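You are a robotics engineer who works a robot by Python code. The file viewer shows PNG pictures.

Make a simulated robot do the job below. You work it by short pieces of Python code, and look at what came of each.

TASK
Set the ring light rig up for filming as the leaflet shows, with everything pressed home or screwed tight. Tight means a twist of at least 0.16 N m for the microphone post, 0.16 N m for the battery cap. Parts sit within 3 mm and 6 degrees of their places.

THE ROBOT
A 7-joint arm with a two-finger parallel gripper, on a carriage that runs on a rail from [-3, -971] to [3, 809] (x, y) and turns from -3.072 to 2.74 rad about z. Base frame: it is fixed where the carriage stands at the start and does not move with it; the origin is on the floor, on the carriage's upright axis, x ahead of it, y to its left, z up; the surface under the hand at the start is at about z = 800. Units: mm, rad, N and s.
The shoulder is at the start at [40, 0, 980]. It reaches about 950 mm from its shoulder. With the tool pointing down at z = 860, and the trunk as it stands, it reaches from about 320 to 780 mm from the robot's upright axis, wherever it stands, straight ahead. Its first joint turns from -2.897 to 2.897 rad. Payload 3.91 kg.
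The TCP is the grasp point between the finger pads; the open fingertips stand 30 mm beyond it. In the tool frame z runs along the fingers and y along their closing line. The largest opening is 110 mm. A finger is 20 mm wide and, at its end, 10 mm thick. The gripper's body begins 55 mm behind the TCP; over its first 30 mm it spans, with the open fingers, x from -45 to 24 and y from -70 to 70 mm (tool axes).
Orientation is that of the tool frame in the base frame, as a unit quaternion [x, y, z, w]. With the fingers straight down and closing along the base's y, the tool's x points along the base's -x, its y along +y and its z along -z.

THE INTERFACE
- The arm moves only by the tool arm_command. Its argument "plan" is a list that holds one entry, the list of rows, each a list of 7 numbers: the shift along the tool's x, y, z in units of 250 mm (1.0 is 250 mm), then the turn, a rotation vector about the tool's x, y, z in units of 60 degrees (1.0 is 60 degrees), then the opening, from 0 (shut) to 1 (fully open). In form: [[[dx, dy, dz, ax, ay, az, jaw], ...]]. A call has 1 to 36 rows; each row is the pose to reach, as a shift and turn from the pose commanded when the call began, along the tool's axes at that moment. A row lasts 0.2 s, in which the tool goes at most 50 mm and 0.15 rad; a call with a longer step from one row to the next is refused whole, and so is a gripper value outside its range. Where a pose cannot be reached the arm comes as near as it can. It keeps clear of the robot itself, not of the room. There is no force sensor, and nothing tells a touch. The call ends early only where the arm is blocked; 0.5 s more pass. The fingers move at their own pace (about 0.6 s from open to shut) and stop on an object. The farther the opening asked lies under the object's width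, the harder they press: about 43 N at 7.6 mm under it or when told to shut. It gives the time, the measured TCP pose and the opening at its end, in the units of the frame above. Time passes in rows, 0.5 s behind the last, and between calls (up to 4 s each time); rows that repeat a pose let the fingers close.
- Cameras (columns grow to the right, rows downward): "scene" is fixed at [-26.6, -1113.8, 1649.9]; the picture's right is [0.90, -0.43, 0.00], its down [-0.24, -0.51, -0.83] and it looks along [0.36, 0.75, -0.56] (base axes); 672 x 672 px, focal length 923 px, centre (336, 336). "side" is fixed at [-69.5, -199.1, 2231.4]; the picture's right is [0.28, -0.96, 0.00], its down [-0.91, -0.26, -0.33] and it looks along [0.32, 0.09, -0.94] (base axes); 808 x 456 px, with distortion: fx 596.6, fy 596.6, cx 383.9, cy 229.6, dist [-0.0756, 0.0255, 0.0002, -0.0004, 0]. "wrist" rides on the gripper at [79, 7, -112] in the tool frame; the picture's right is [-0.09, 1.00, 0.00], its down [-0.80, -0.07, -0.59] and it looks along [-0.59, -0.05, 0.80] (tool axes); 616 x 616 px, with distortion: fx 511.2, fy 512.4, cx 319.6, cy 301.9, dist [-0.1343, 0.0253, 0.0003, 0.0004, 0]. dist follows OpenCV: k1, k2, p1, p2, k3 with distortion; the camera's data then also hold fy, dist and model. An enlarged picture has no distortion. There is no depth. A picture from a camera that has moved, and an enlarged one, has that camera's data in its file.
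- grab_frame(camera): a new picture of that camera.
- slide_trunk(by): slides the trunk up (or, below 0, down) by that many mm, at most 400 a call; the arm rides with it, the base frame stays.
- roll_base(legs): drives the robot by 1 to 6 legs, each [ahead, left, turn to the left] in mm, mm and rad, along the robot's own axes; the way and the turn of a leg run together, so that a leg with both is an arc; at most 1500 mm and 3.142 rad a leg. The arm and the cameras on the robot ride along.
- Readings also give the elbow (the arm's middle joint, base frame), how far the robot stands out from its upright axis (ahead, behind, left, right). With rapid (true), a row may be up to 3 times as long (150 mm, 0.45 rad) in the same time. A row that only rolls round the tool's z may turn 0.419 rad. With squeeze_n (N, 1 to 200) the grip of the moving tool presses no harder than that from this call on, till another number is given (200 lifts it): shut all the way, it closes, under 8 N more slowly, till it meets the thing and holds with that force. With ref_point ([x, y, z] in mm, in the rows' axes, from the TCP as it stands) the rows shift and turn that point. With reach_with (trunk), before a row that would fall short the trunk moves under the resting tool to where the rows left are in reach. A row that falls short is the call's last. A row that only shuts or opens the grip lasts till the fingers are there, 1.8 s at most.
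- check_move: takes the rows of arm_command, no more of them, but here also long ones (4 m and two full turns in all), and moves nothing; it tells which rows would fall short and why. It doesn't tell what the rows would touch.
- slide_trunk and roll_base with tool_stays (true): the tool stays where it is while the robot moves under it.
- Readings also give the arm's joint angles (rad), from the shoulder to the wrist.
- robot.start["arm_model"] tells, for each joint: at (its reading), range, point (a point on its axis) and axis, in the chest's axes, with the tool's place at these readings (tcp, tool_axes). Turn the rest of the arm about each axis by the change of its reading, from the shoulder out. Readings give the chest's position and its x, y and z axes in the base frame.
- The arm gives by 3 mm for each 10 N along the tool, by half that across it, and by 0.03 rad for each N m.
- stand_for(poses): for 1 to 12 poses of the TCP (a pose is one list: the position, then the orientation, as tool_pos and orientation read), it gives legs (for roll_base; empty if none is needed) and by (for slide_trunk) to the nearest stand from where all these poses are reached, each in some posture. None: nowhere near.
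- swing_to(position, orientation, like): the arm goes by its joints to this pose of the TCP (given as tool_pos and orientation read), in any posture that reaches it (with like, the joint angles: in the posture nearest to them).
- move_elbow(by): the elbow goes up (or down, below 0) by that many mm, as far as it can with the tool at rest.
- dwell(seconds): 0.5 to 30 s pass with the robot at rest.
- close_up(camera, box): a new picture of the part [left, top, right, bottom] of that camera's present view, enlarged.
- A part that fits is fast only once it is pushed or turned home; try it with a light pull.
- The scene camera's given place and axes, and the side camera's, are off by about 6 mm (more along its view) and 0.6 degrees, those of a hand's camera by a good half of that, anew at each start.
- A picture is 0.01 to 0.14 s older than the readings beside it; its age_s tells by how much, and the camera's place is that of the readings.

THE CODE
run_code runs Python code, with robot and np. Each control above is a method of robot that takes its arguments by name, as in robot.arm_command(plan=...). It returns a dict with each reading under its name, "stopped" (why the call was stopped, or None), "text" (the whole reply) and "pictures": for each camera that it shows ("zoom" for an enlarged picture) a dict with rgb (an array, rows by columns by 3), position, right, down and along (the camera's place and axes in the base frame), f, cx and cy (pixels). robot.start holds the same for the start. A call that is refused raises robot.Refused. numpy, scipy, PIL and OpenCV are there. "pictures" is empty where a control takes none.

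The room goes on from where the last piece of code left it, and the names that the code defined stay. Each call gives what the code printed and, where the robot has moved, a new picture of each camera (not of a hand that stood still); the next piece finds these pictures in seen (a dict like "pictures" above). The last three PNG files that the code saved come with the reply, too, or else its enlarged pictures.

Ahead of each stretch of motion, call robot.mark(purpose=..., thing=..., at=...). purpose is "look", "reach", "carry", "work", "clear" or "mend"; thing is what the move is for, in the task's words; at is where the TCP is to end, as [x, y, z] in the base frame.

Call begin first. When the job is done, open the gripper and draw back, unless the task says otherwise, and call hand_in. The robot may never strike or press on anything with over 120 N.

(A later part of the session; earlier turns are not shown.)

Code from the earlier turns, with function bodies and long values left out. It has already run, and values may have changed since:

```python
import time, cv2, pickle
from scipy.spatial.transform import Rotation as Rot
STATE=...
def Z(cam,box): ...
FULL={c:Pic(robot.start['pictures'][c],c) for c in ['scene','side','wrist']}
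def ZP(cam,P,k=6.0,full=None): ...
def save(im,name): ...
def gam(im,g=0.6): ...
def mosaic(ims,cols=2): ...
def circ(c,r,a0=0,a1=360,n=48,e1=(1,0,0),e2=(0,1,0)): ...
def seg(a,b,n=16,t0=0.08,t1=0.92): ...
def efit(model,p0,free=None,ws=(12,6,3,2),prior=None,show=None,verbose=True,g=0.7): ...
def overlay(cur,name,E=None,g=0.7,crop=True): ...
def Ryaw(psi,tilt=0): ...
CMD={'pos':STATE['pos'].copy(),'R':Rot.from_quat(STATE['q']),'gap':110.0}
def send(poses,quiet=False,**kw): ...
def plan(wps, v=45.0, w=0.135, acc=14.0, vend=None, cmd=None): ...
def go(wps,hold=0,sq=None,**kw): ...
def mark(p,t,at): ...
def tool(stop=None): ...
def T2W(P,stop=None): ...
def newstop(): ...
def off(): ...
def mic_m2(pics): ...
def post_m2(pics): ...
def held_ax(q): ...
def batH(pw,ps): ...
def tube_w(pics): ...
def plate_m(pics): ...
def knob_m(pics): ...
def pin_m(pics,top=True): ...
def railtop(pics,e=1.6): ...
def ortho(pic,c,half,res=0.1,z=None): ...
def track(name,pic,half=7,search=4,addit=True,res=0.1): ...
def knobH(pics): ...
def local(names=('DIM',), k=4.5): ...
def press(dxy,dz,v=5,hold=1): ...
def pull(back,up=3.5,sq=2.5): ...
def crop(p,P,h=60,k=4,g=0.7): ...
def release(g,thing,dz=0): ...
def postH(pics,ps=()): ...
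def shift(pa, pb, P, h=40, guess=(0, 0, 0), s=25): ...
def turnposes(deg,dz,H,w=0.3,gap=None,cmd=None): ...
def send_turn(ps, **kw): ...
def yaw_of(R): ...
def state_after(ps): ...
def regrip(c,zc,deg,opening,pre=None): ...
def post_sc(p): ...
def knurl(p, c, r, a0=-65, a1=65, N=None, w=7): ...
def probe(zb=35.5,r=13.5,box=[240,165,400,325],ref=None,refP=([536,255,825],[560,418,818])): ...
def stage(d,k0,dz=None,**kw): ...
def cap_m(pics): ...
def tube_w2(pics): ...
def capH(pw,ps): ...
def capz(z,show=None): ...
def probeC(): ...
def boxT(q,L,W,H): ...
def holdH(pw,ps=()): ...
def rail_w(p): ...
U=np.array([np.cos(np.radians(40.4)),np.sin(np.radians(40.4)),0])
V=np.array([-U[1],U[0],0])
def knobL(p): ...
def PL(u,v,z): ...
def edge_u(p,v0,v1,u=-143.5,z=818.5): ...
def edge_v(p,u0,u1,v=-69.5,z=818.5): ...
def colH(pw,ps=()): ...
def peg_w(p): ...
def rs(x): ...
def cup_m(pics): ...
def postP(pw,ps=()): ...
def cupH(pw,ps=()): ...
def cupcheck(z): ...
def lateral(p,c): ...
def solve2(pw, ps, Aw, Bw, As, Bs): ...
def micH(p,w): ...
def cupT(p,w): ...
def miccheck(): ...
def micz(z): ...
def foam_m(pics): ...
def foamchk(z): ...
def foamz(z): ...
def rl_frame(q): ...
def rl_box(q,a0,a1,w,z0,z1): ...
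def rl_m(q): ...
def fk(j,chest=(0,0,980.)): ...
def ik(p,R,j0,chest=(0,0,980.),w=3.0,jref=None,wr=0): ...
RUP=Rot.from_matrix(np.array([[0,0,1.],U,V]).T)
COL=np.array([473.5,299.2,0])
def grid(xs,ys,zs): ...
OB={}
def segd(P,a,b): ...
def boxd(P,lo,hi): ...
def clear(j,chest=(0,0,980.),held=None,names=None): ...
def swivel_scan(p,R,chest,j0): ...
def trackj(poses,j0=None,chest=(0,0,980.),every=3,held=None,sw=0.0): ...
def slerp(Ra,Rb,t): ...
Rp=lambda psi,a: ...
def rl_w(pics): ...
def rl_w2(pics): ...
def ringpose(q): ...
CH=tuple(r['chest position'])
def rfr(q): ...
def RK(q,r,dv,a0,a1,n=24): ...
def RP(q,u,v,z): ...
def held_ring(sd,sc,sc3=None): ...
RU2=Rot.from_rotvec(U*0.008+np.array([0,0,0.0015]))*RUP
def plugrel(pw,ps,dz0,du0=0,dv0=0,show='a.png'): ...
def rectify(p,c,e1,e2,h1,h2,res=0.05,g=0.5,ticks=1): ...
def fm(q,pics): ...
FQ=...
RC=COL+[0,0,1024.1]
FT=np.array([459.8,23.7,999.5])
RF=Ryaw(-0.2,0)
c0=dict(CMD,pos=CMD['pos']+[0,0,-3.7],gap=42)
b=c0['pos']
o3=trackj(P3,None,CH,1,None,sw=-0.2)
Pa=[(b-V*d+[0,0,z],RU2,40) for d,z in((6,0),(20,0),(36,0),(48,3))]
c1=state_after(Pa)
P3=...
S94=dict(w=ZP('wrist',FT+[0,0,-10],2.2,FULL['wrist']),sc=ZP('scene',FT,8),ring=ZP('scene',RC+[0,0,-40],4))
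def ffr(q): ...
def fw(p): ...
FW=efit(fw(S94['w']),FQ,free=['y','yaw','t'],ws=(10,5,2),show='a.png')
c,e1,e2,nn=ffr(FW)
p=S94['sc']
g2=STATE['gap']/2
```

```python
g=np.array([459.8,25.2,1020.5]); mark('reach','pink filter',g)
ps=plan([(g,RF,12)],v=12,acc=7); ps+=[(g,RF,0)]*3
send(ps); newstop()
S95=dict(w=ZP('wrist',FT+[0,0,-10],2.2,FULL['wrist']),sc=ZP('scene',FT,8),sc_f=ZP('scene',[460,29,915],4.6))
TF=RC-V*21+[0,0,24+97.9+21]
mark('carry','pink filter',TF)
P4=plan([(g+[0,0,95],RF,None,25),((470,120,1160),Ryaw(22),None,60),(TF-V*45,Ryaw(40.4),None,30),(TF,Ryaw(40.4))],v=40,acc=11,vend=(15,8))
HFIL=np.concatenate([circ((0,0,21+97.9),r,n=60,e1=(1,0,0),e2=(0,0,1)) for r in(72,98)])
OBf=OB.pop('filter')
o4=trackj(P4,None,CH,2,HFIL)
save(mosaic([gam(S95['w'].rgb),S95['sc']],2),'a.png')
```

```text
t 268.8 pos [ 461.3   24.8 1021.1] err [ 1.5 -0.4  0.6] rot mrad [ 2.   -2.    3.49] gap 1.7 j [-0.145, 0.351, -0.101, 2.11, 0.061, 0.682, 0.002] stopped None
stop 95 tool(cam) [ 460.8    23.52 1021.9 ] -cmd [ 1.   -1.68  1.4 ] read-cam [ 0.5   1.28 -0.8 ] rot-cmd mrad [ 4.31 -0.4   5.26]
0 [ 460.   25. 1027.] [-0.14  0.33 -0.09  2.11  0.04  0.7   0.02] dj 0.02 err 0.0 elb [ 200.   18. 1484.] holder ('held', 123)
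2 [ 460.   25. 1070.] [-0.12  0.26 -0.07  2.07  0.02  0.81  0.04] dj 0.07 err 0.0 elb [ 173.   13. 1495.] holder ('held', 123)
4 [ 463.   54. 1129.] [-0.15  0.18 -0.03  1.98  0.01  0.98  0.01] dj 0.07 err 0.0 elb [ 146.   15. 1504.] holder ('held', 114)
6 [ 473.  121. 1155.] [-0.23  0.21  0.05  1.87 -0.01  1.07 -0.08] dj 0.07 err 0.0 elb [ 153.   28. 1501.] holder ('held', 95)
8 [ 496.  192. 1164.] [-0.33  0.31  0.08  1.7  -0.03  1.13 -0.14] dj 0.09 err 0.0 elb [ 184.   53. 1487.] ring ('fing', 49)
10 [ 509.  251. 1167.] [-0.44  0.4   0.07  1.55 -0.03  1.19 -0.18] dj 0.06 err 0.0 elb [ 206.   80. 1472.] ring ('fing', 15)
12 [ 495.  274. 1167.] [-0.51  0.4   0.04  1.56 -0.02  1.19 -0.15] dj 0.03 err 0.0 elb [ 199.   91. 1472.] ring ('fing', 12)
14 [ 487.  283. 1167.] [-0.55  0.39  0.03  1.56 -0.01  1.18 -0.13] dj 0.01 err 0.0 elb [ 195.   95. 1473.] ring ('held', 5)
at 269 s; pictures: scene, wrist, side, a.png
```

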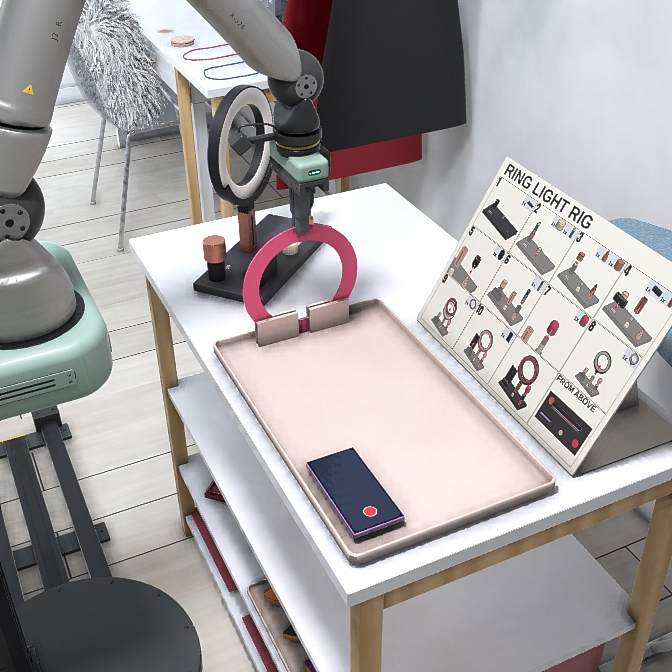

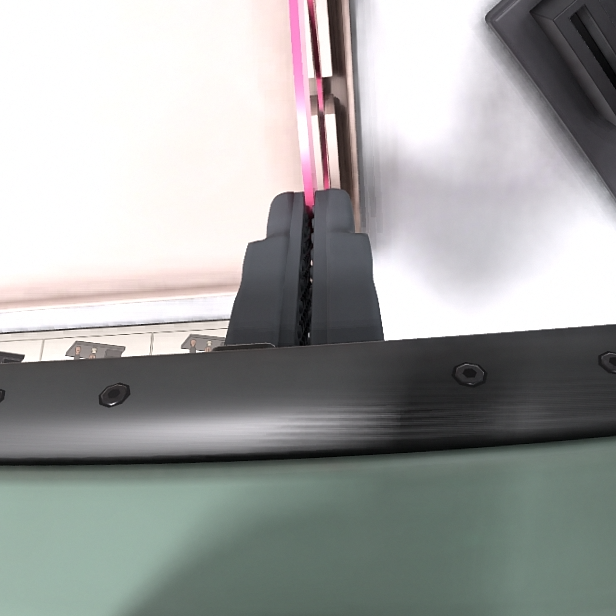

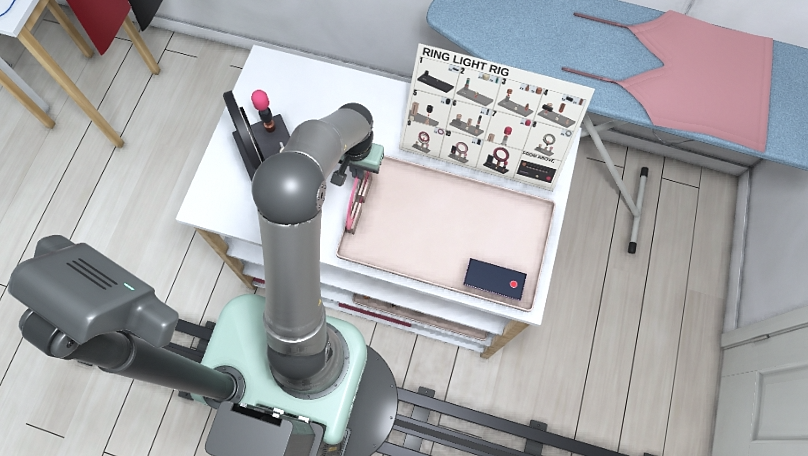

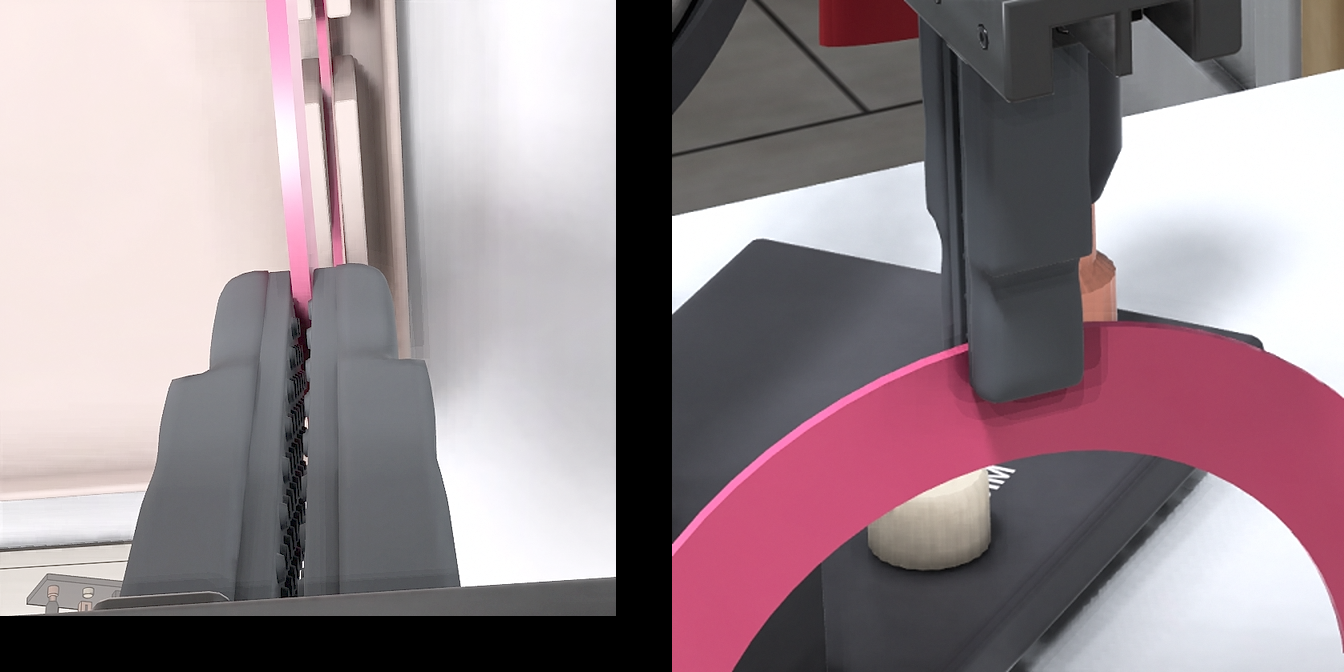

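```python
TF=RC-V*26+[0,0,24+97.9+21.5]
P4=plan([(g+[0,0,100],RF,None,22),((470,120,1160),Ryaw(24),None,60),(TF-V*45,Ryaw(40.4),None,30),(TF,Ryaw(40.4))],v=40,acc=11,vend=(15,8))
r=send(P4); newstop()
S96=dict(w=ZP('wrist',RC+[0,0,-20]-V*15,1.6,FULL['wrist']),sc=ZP('scene',RC+[0,0,10],4),sd=ZP('side',RC,5))
save(mosaic([gam(S96['w'].rgb),S96['sc'],S96['sd']],2),'a.png')
```

```text
t 272.3 pos [ 490.   280.6 1168.3] err [-0.35  1.2   0.8 ] rot mrad [-1.88 -0.69  1.66] gap 1.7 j [-0.449, 0.401, 0.143, 1.559, -0.061, 1.185, -0.103] stopped None
stop 96 tool(cam) [ 490.29  277.66 1169.07] -cmd [-0.06 -1.74  1.57] read-cam [-0.29  2.94 -0.77] rot-cmd mrad [0.73 0.95 3.46]
at 272 s; pictures: scene, wrist, side, a.png
```

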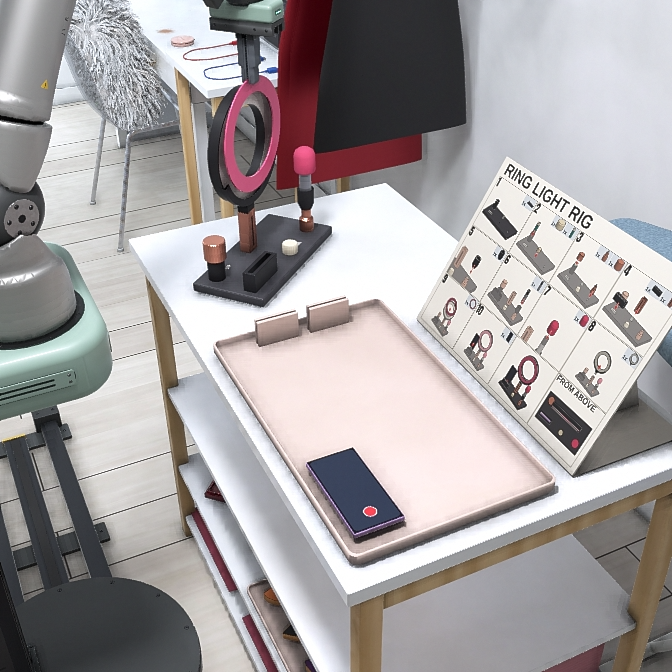

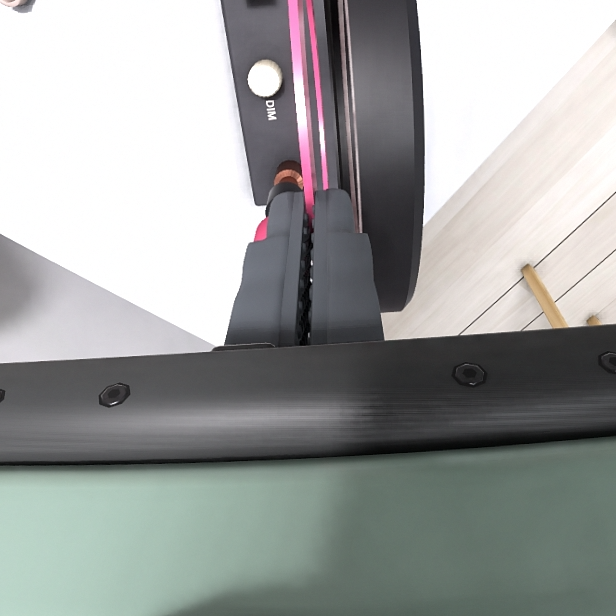

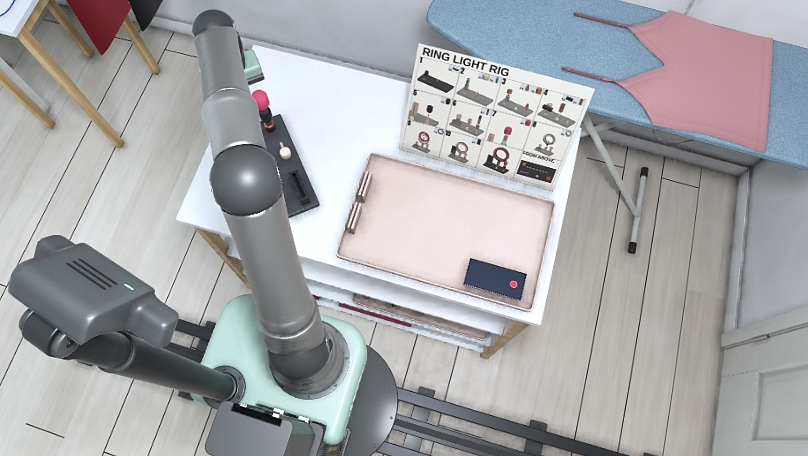

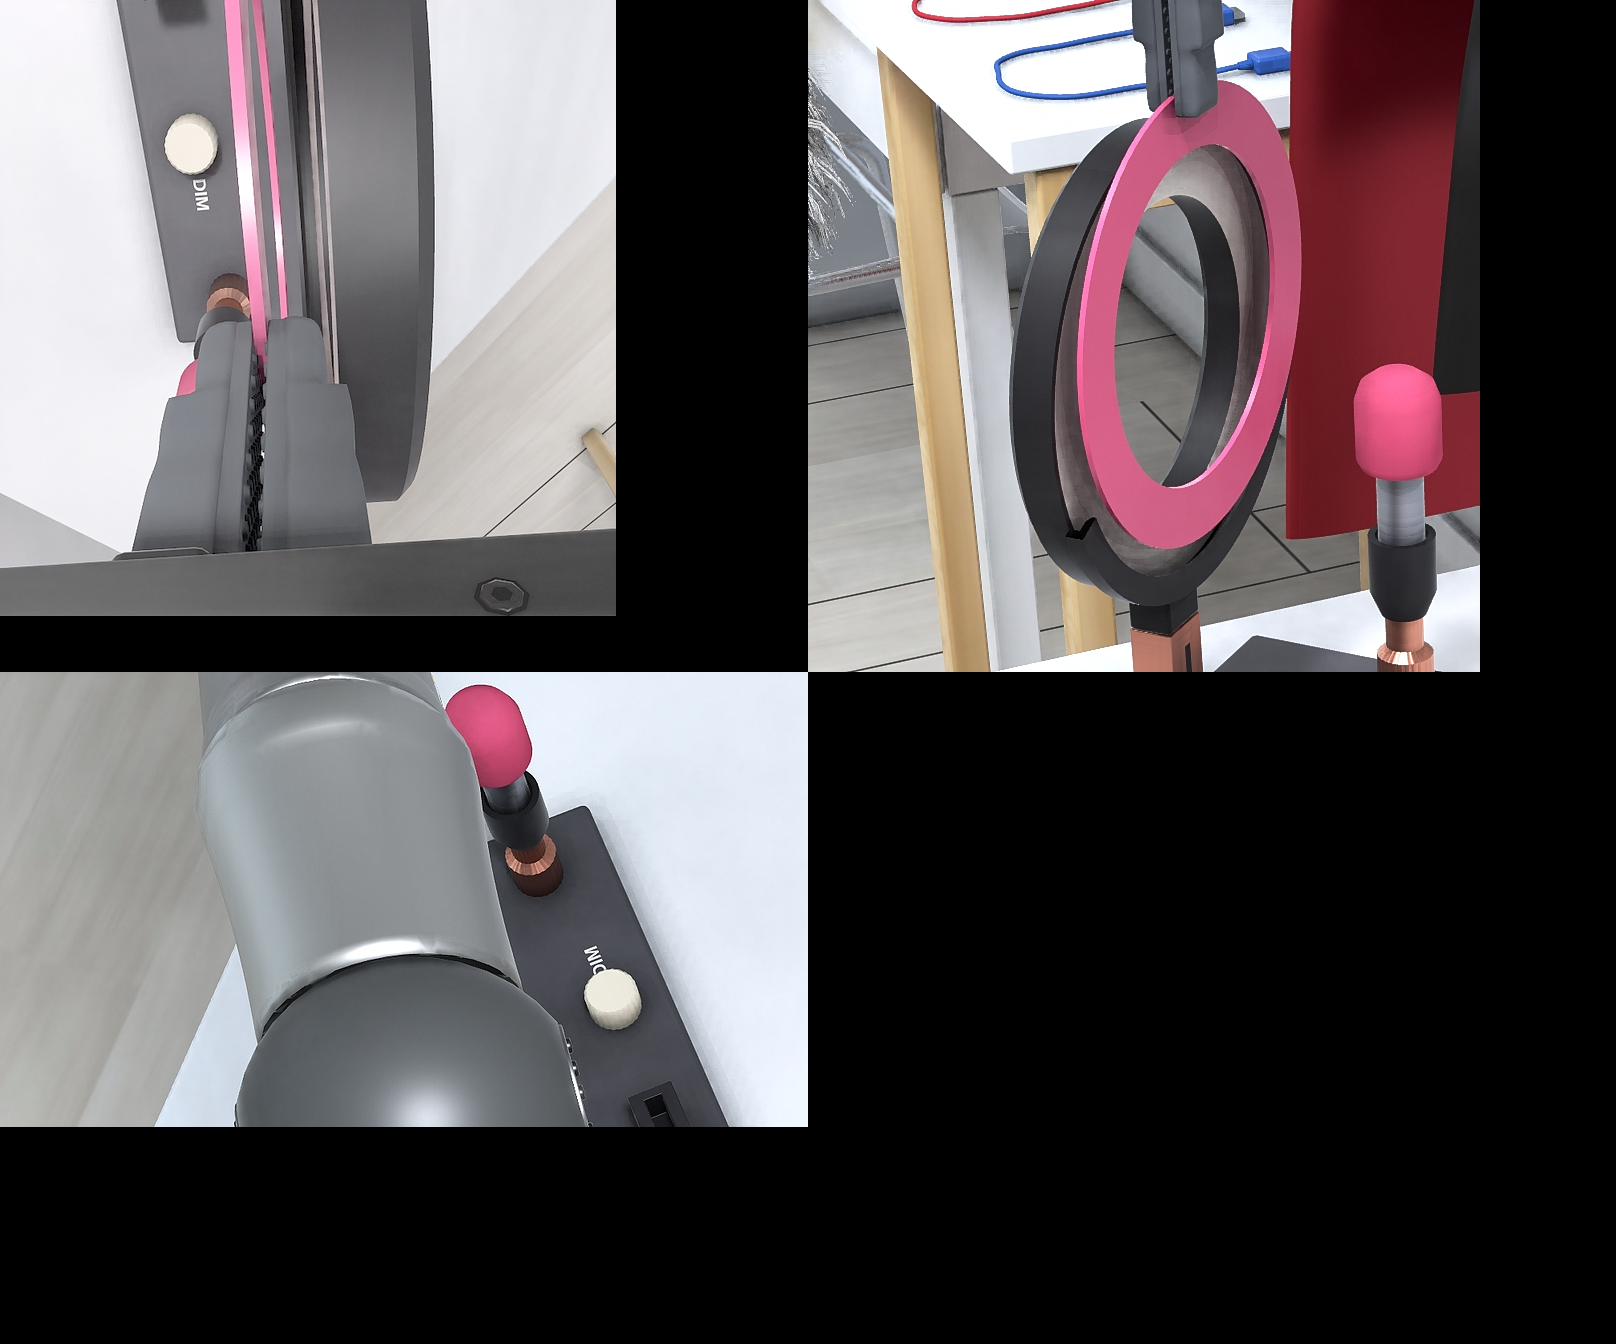

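```python
def dfr(q,k):
    R=Rot.from_rotvec(U*q[k+'tu']*1e-3+np.array([0,0,q[k+'tz']*1e-3])); return RC+U*q[k+'u']+V*q[k+'v']+[0,0,q[k+'z']],R.apply(U),R.apply(V),R.apply([0,0,1.])
def DK(q,k,r,dv,a0,a1,n=24):
    c,eu,ev,ez=dfr(q,k); return circ(c+ev*dv,r,a0,a1,n,eu,ez)
S96['w2']=Z('wrist',[240,0,440,200]); S96['sc2']=ZP('scene',RC+[0,0,60],7); S96['sc3']=ZP('scene',RC+[0,0,-50],7)
D0=dict(ru=0,rv=0,rz=0,rtu=0,rtz=0,fu=0,fv=-27,fz=25,ftu=0,ftz=0)
def mw(p):
    return lambda q:[(p,DK(q,'f',97.9,-1.25,98,135)),(p,DK(q,'f',97.9,1.25,98,135)),(p,DK(q,'f',71.8,-1.25,255,320)),(p,DK(q,'f',71.8,1.25,255,320)),(p,DK(q,'r',100,-10.8,95,140)),(p,DK(q,'r',100,7,80,140)),(p,DK(q,'r',91,-19.5,255,310))]
overlay(mw(S96['w2'])(D0),'b.png',crop=False); save(cv2.resize(gam(S96['w2'].rgb,0.6),None,fx=1.6,fy=1.6),'a.png'); save(mosaic([gam(S96['sc2'].rgb),gam(S96['sc3'].rgb)]),'c.png')
```

```text
at 272 s; pictures: b.png, a.png, c.png
```

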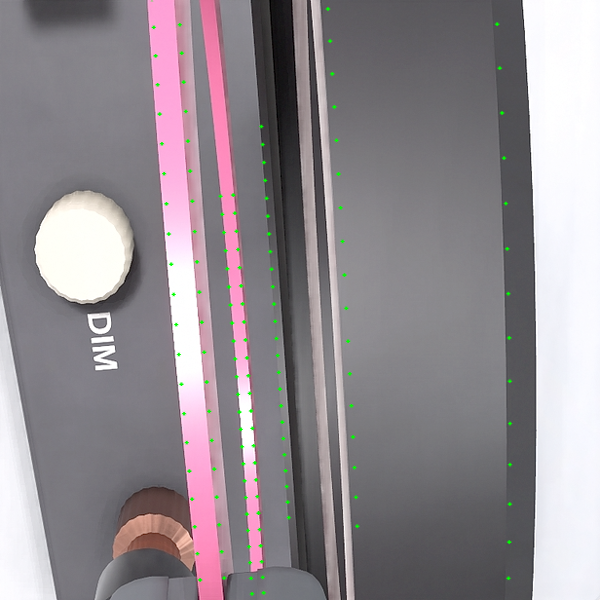

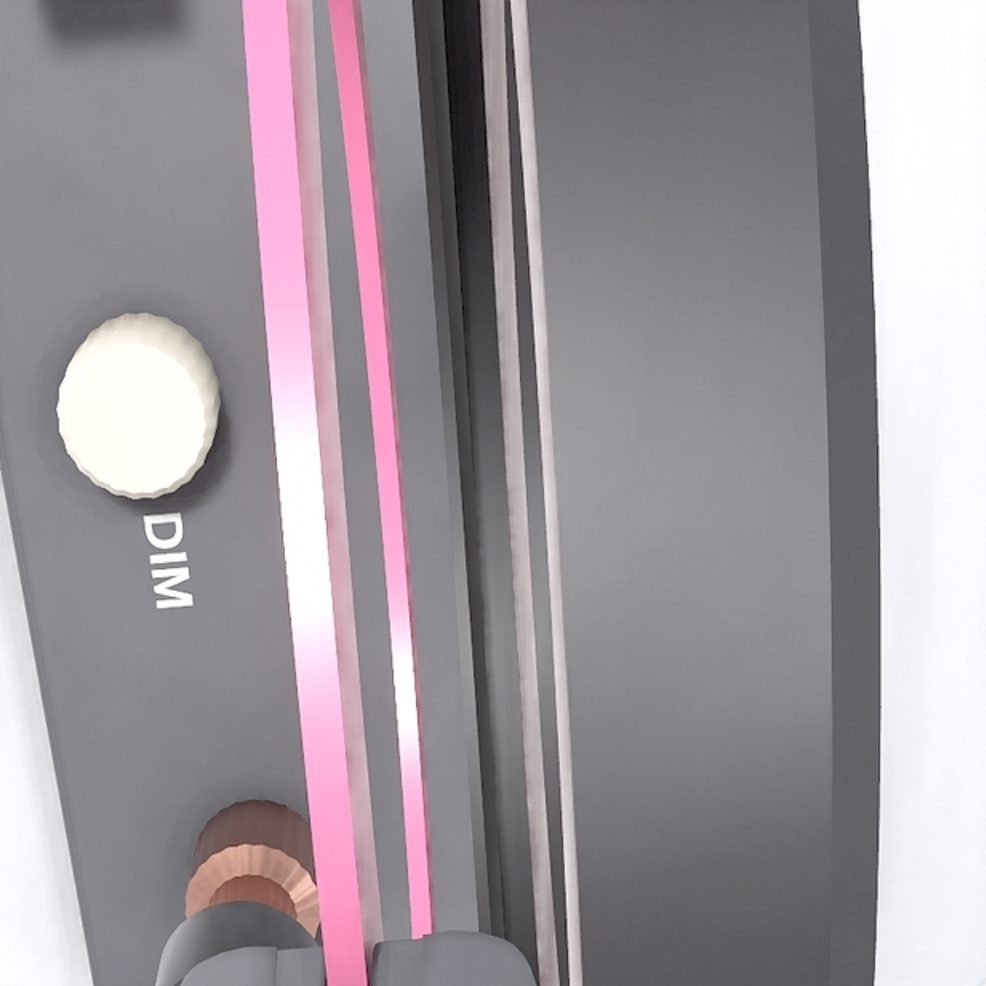

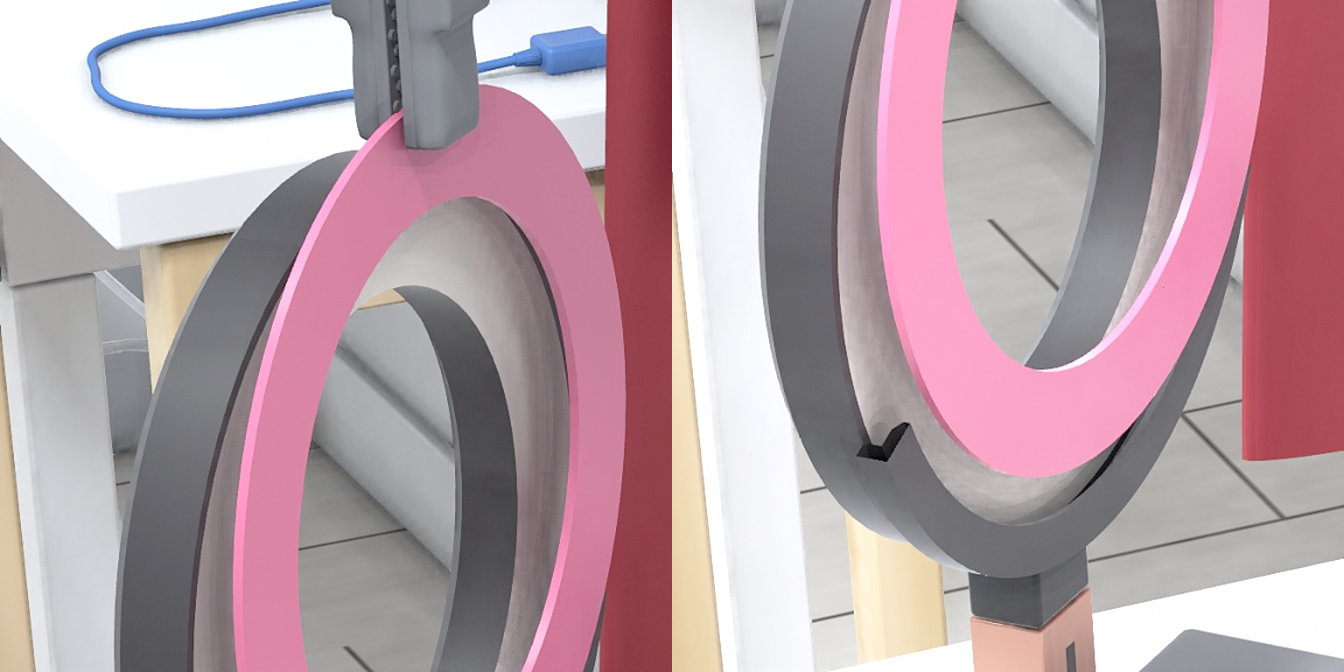

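```python
def mw(p,lip=True):
    def m(q):
        o=[(p,DK(q,'f',97.9,-1.25,100,132)),(p,DK(q,'f',97.9,1.25,100,132)),(p,DK(q,'f',71.8,-1.25,215,310)),(p,DK(q,'r',69.8,-11,215,310)),(p,DK(q,'r',69.8,-11,90,145)),(p,DK(q,'r',96,q['bk'],75,135))]
        if lip: o+=[(p,DK(q,'r',91,q['lf'],225,305)),(p,DK(q,'r',97.7,-11,225,305))]
        return o
    return m
def ms(a,b):
    return lambda q:[(a,DK(q,'f',97.9,1.25,110,175,30)),(a,DK(q,'f',97.9,-1.25,-10,55,30)),(a,DK(q,'f',71.8,-1.25,60,175,40)),(b,DK(q,'f',97.9,-1.25,235,340,40)),(b,DK(q,'f',71.8,-1.25,170,235,24)),
      (a,DK(q,'r',69.8,-11,-10,60,30)),(b,DK(q,'r',97.7,-11,160,195,16)),(a,DK(q,'r',97.7,-11,140,170,16)),(b,DK(q,'r',91,-19.5,210,265,24)),(b,DK(q,'r',104,-19.5,285,335,24))]
DW=efit(mw(S96['w2']),dict(D0,fv=-27.3,rv=-0.3,bk=11,lf=-19.5),free=['fv','ftu','ftz','rv','rtu','rtz','bk','lf'],ws=(5,3,2),show='a.png')
def relfit(pw_q,a,b,show=None):
    # in the scene pictures: keep the gap and relative tilts found from the wrist, fit where both stand and the sideways and height offsets
    def full(q):
        d=dict(q); d.update(fu=q['ru']+q['du'],fz=q['rz']+q['dz'],fv=q['rv']+pw_q['fv']-pw_q['rv']-(q['dz']-(pw_q['fz']-pw_q['rz']))*0,ftu=q['rtu']+pw_q['ftu']-pw_q['rtu'],ftz=q['rtz']+pw_q['ftz']-pw_q['rtz']); return d
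    q=efit(lambda q:ms(a,b)(full(q)),dict(ru=0,rv=0,rz=0,rtu=0,rtz=0,du=pw_q['fu']-pw_q['ru'],dz=pw_q['fz']-pw_q['rz']),ws=(10,5,2),prior=dict(ru=(0,0.5)),show=show); return full(q)
DSC=relfit(DW,S96['sc2'],S96['sc3'],'b.png')
```

```text
fv=-27.05(±0.04) ftu=2.34(±0.44) ftz=2.55(±1.07) rv=-0.28(±0.04) rtu=0.97(±0.45) rtz=1.71(±0.86) bk=11.01(±0.04) lf=-19.51(±0.08) | n 155 med 0.13
ru=0.55(±0.82) rv=-0.21(±0.46) rz=0.13(±0.47) rtu=-0.72(±0.58) rtz=-0.06(±0.59) du=-3.29(±0.12) dz=23.71(±0.14) | n 252 med 0.2
at 272 s; pictures: a.png, b.png
```

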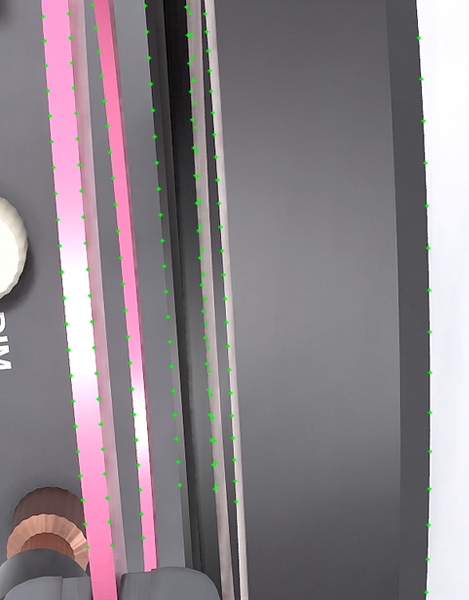

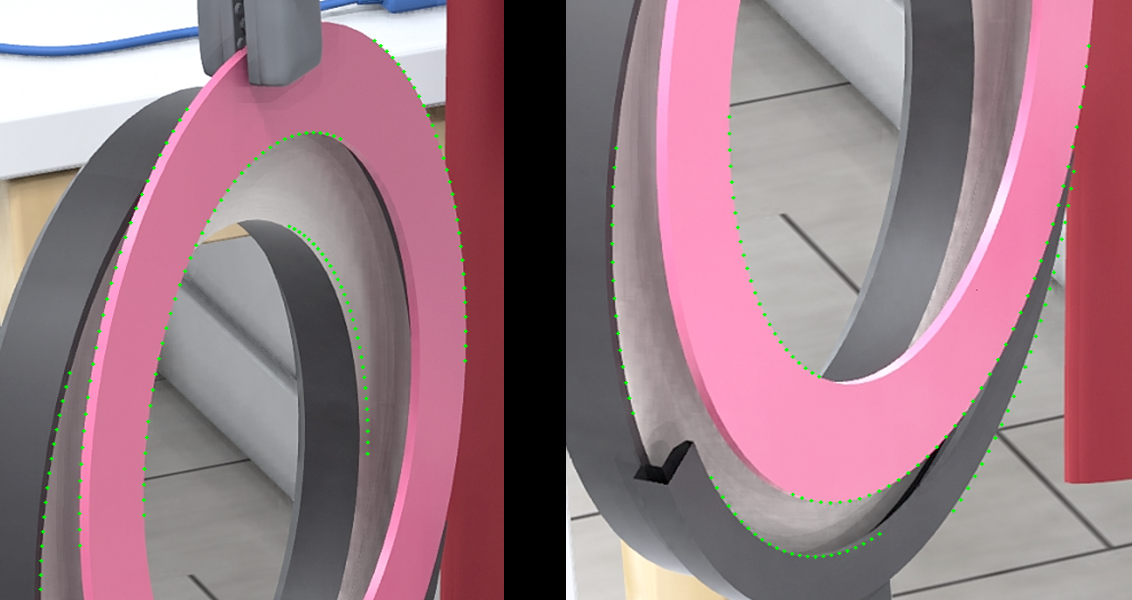

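```python
def ms(a,b):
    return lambda q:[(a,DK(q,'f',97.9,1.25,110,175,30)),(a,DK(q,'f',97.9,-1.25,-10,55,30)),(a,DK(q,'f',71.8,-1.25,60,175,40)),(b,DK(q,'f',97.9,-1.25,235,340,40)),(b,DK(q,'f',71.8,-1.25,170,235,24)),
      (a,DK(q,'r',69.8,-11,-10,70,40)),(b,DK(q,'r',69.8,-11,-40,0,20)),(b,DK(q,'r',91,-19.5,210,262,24)),(b,DK(q,'r',104,-19.5,288,325,24))]
def relfit(pw_q,a,b,show=None,ws=(14,7,3,2)):
    def full(q):
        d=dict(q); d.update(fu=q['ru']+q['du'],fz=q['rz']+q['dz'],fv=q['rv']+pw_q['fv']-pw_q['rv'],ftu=q['rtu']+pw_q['ftu']-pw_q['rtu'],ftz=q['rtz']+pw_q['ftz']-pw_q['rtz']); return d
    q=efit(lambda q:ms(a,b)(full(q)),dict(ru=0,rv=0.8,rz=0,rtu=0,rtz=0,du=pw_q['fu']-pw_q['ru'],dz=pw_q['fz']-pw_q['rz']),ws=ws,prior=dict(ru=(0,0.3)),show=show); return full(q)
DSC=relfit(DW,S96['sc2'],S96['sc3'],'b.png')
```

```text
ru=-3.02(±0.70) rv=0.32(±0.40) rz=1.77(±0.32) rtu=-1.46(±0.52) rtz=-0.77(±0.54) du=1.23(±0.11) dz=21.61(±0.11) | n 238 med 0.02
at 272 s; pictures: b.png
```

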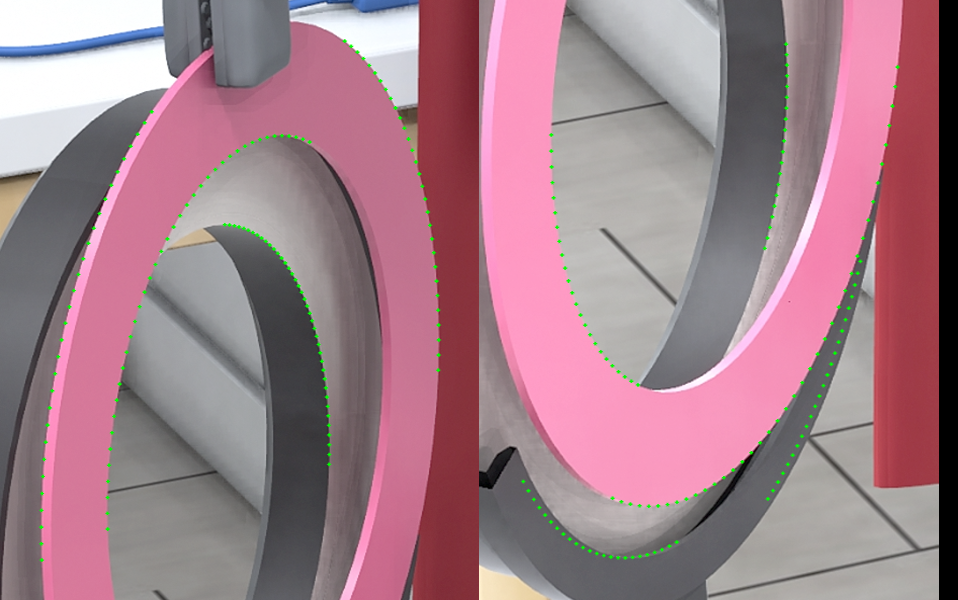

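```python
def mw(p,lip=True):
    def m(q):
        o=[(p,DK(q,'f',97.9,-1.25,100,132)),(p,DK(q,'f',97.9,1.25,100,132)),(p,DK(q,'f',71.8,-1.25,215,310)),(p,DK(q,'r',69.8,q['ie'],215,310)),(p,DK(q,'r',74,q['wf'],90,145)),(p,DK(q,'r',96,10.9,75,135)),(p,DK(q,'r',100,7,85,140))]
        if lip: o+=[(p,DK(q,'r',91,-19.5,225,305)),(p,DK(q,'r',97,q['wf'],225,305))]
        return o
    return m
def ms(a,b):
    return lambda q:[(a,DK(q,'f',97.9,1.25,110,175,30)),(a,DK(q,'f',97.9,-1.25,-10,55,30)),(a,DK(q,'f',71.8,-1.25,60,175,40)),(b,DK(q,'f',97.9,-1.25,235,340,40)),(b,DK(q,'f',71.8,-1.25,170,235,24)),
      (a,DK(q,'r',69.8,-9,-10,70,40)),(b,DK(q,'r',69.8,-9,-40,0,20)),(b,DK(q,'r',91,-19.5,210,262,24)),(b,DK(q,'r',104,-19.5,288,325,24))]
DW=efit(mw(S96['w2']),dict(DW,ie=-10,wf=-11.3,fz=23),free=['fv','ftu','ftz','rv','rtu','rtz','ie','wf'],ws=(5,3,2),show='a.png')
DSC=relfit(DW,S96['sc2'],S96['sc3'],'b.png')
```

```text
fv=-27.14(±0.04) ftu=2.78(±0.45) ftz=2.19(±1.18) rv=-0.22(±0.04) rtu=1.18(±0.37) rtz=2.20(±0.87) ie=-9.07(±0.07) wf=-11.16(±0.04) | n 177 med 0.26
ru=0.06(±0.36) rv=-0.04(±0.21) rz=0.40(±0.19) rtu=-1.10(±0.45) rtz=0.40(±0.42) du=-2.77(±0.10) dz=23.41(±0.08) | n 271 med 0.02
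at 272 s; pictures: a.png, b.png
```

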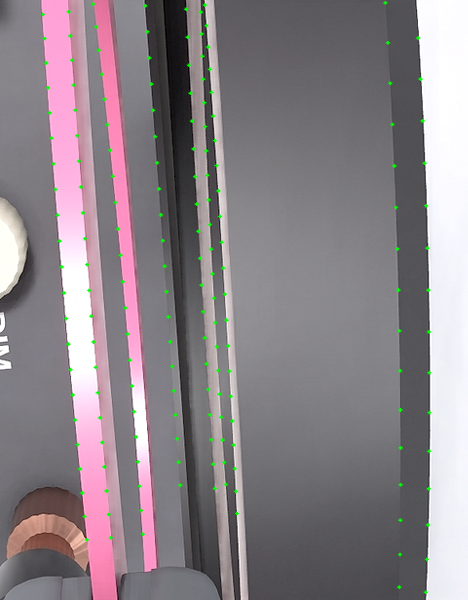

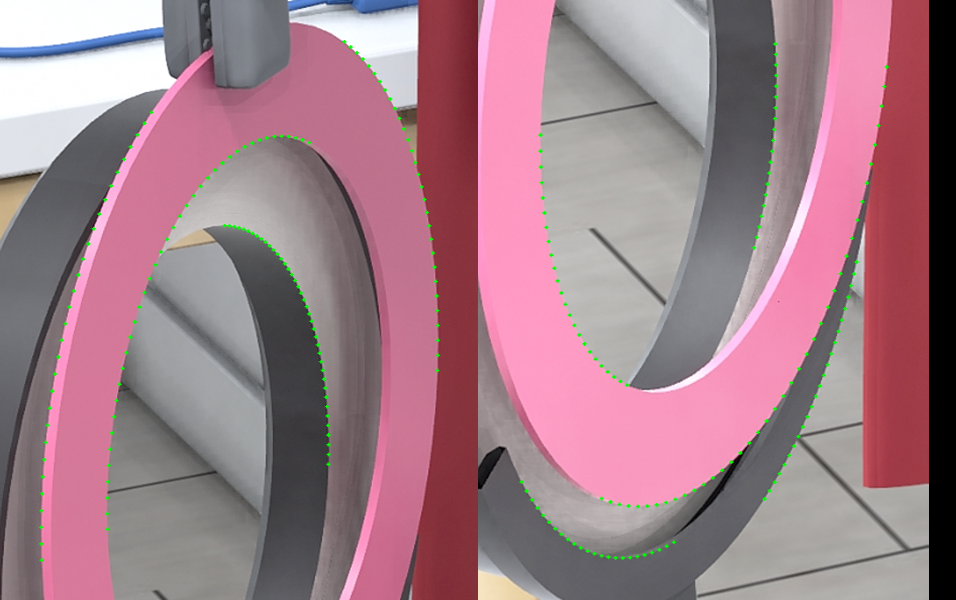

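```python
p=CMD['pos']+U*2.7+V*13.0+[0,0,-3]; mark('carry','pink filter',p+[0,0,-11])
r=go([(p,)],v=7,acc=5); newstop()
def filtchk(q0,lip=True,tag=''):
    w2=Z('wrist',[240,0,440,200]); a=ZP('scene',RC+[0,0,60],7); b=ZP('scene',RC+[0,0,-50],7)
    save(mosaic([gam(w2.rgb,0.6),gam(a.rgb),gam(b.rgb)],2),'c.png'); return dict(w2=w2,sc2=a,sc3=b)
S97=filtchk(DW)
def mw2(p):
    return lambda q:[(p,DK(q,'f',97.9,-1.25,100,132)),(p,DK(q,'f',97.9,1.25,100,132)),(p,DK(q,'r',96,10.9,75,135)),(p,DK(q,'r',100,7,85,140)),(p,DK(q,'r',91,-19.5,225,305))]
D1=dict(DW,fu=0,fz=20.4,fv=-14.1)
overlay(mw2(S97['w2'])(D1),'a.png',crop=False);
```

```text
4 rows
t 273.3 pos [ 484.6  290.5 1166.9] err [ 0.62 -0.55  2.4 ] rot mrad [-1.88 -0.69  1.66] gap 1.7 j [-0.469, 0.405, 0.148, 1.559, -0.065, 1.182, -0.077] stopped None
stop 97 tool(cam) [ 484.76  289.95 1166.87] -cmd [ 0.78 -1.1   2.37] read-cam [-0.16  0.55  0.03] rot-cmd mrad [0.54 0.8  2.16]
at 273 s; pictures: scene, wrist, side, c.png, a.png
```

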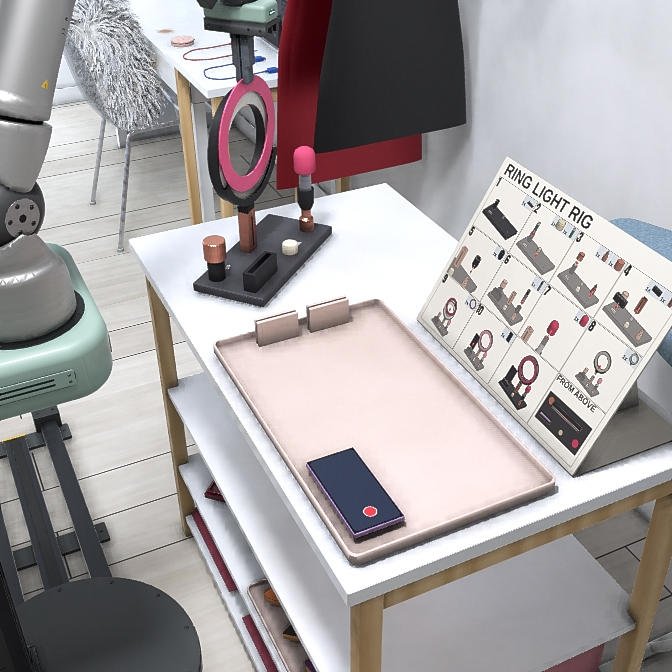

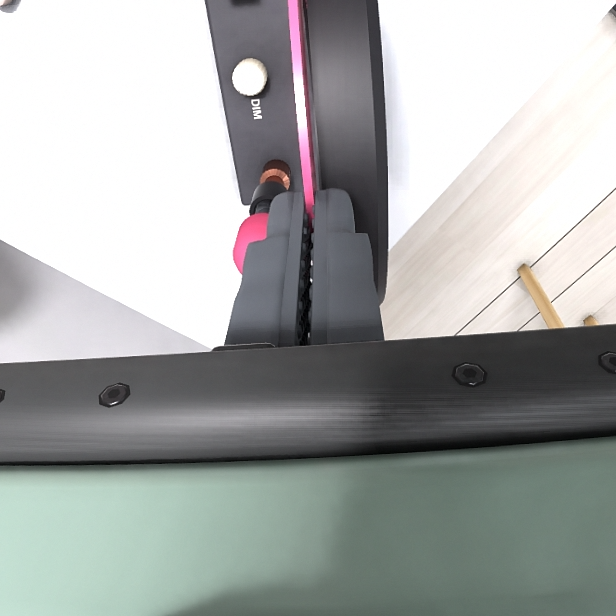

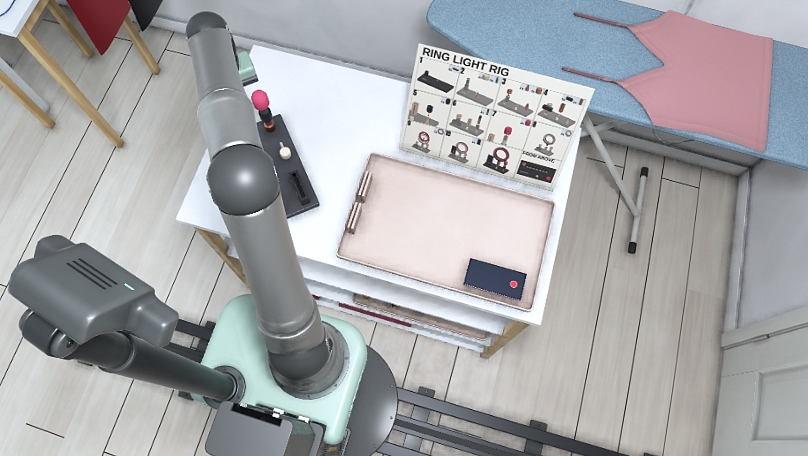

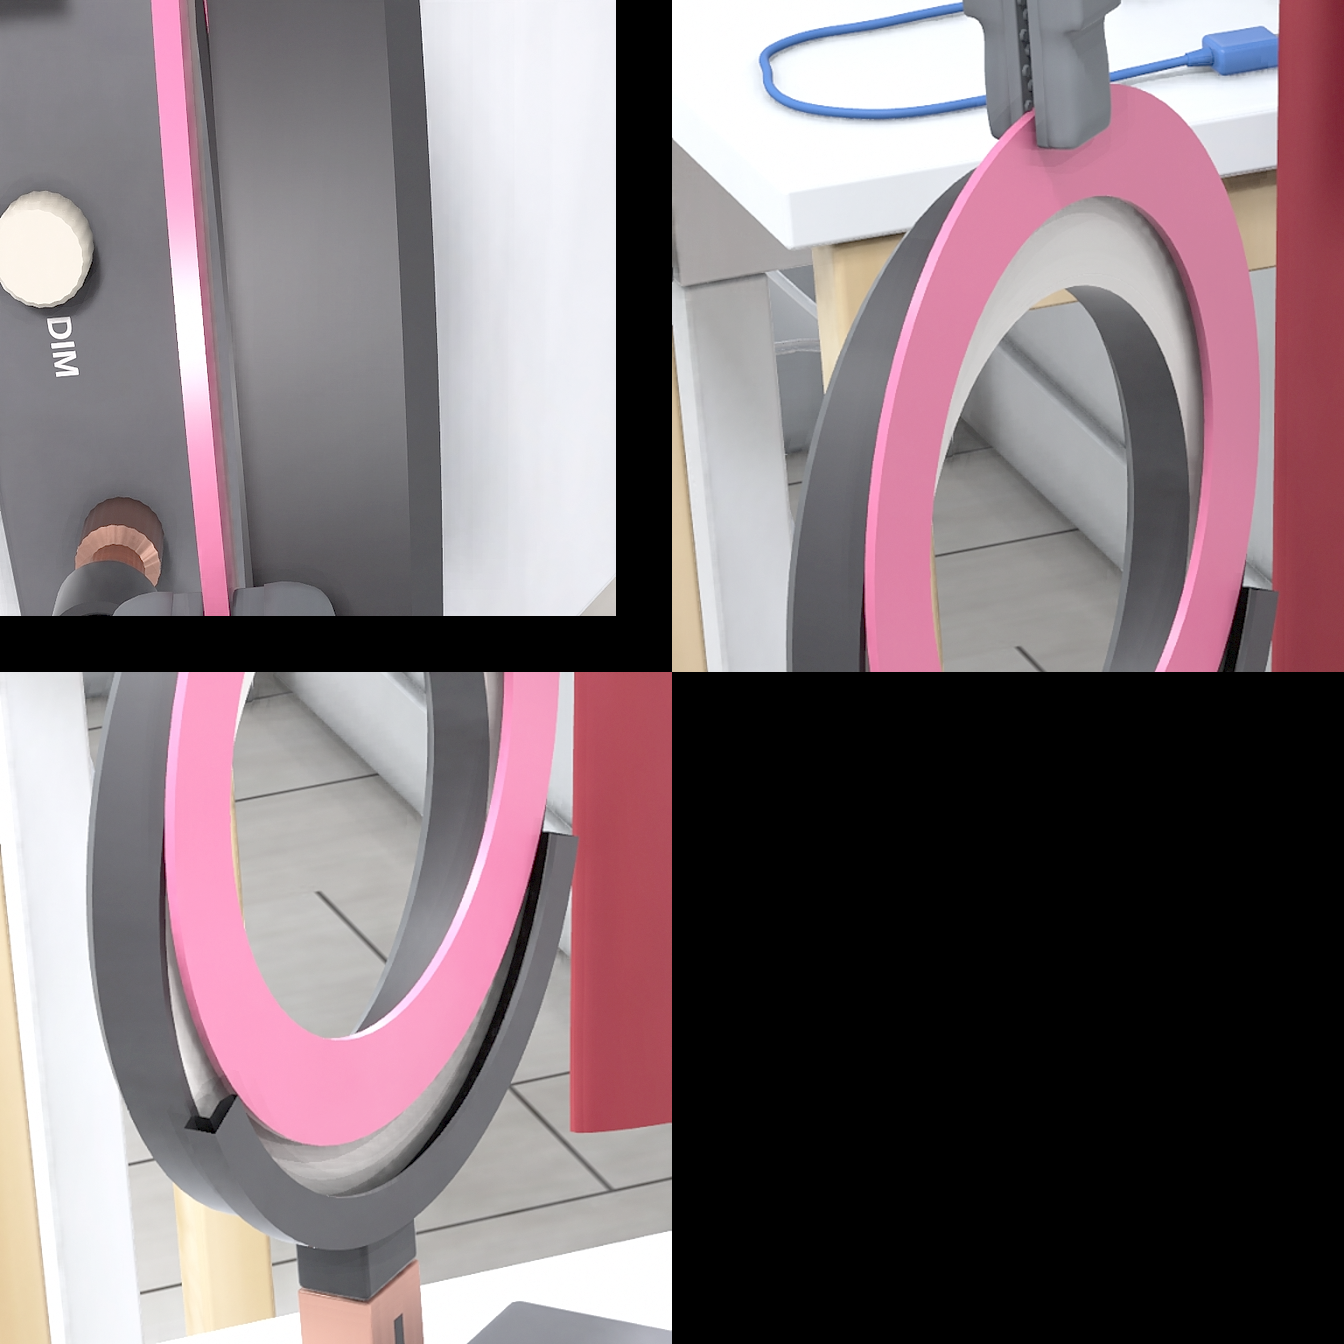

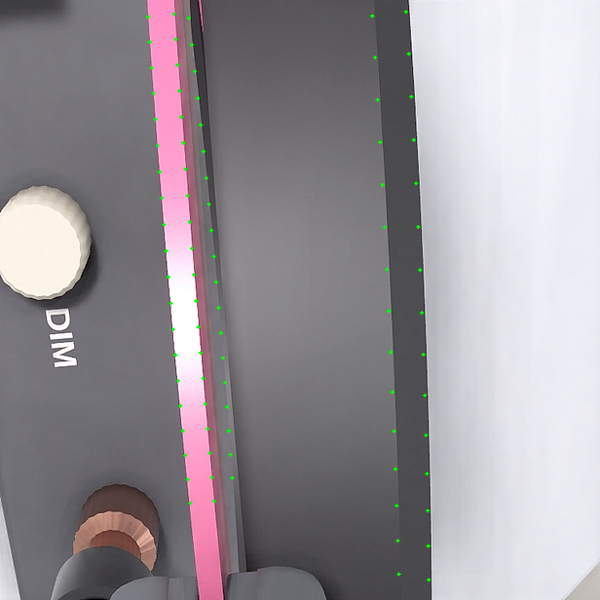

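```python
def mw2(p):
    return lambda q:[(p,DK(q,'f',97.9,-1.25,100,132)),(p,DK(q,'f',97.9,1.25,100,132)),(p,DK(q,'r',96,10.9,75,135)),(p,DK(q,'r',100,7,85,140))]
def ms(a,b):
    return lambda q:[(a,DK(q,'f',97.9,1.25,125,175,30)),(a,DK(q,'f',97.9,-1.25,0,55,30)),(a,DK(q,'f',71.8,-1.25,60,175,40)),(b,DK(q,'f',71.8,-1.25,170,235,24)),
      (a,DK(q,'r',69.8,-9,10,70,40)),(b,DK(q,'r',91,-19.5,215,262,24)),(b,DK(q,'r',104,-19.5,288,332,24))]
D1=efit(mw2(S97['w2']),dict(D1,fz=21),free=['fv','rv'],ws=(5,3,2)); print('dv',D1['fv']-D1['rv'])
DS1=relfit(D1,S97['sc2'],S97['sc3'],'b.png',ws=(8,4,2))
```

```text
fv=-14.05(±0.02) rv=0.10(±0.03) | n 69 med 0.26
dv -14.149822746492747
ru=0.05(±0.39) rv=-0.01(±0.22) rz=0.42(±0.21) rtu=-0.65(±0.78) rtz=0.09(±0.55) du=0.84(±0.16) dz=20.71(±0.14) | n 213 med 0.16
at 273 s; pictures: b.png
```

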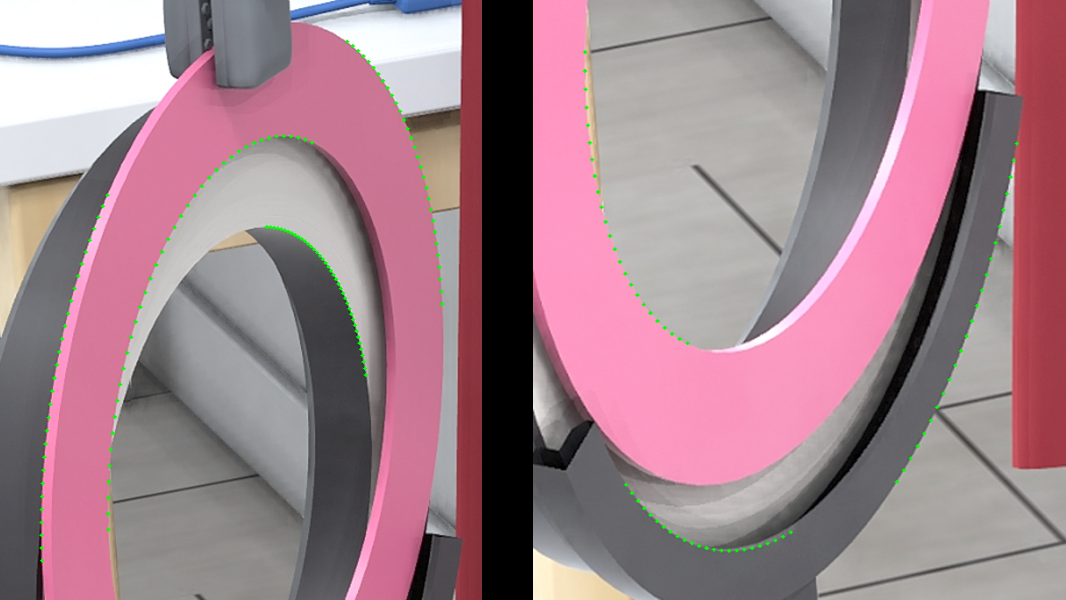

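```python
p=CMD['pos']-U*0.6+V*0.75; mark('work','pink filter',p+[0,0,-11.5])
r=send([(p+[0,0,-z],CMD['R'],0) for z in(2,5,8.5,11.5)]); newstop()
S98=filtchk(D1)
D2=efit(mw2(S98['w2']),dict(D1,fz=9.5,fv=-13.5),free=['fv','rv'],ws=(5,3,2)); print('dv',D2['fv']-D2['rv'])
DS2=relfit(D2,S98['sc2'],S98['sc3'],'b.png',ws=(8,4,2))
```

```text
t 274.4 pos [ 482.9  290.6 1155. ] err [-0.14 -0.63  2.  ] rot mrad [0.   0.   1.66] gap 1.7 j [-0.471, 0.414, 0.148, 1.578, -0.066, 1.155, -0.073] stopped None
stop 98 tool(cam) [ 484.31  291.46 1155.88] -cmd [1.27 0.23 2.88] read-cam [-1.41 -0.86 -0.88] rot-cmd mrad [ 0.63 -0.74  0.62]
fv=-13.50(±-0.00) rv=0.61(±0.00) | n 27 med 0.25
dv -14.110452901773815
ru=1.11(±0.89) rv=0.58(±0.49) rz=-0.04(±0.44) rtu=-1.00(±0.83) rtz=0.18(±0.65) du=-0.84(±0.17) dz=11.31(±0.16) | n 207 med 0.16
at 274 s; pictures: scene, wrist, side, c.png, b.png
```

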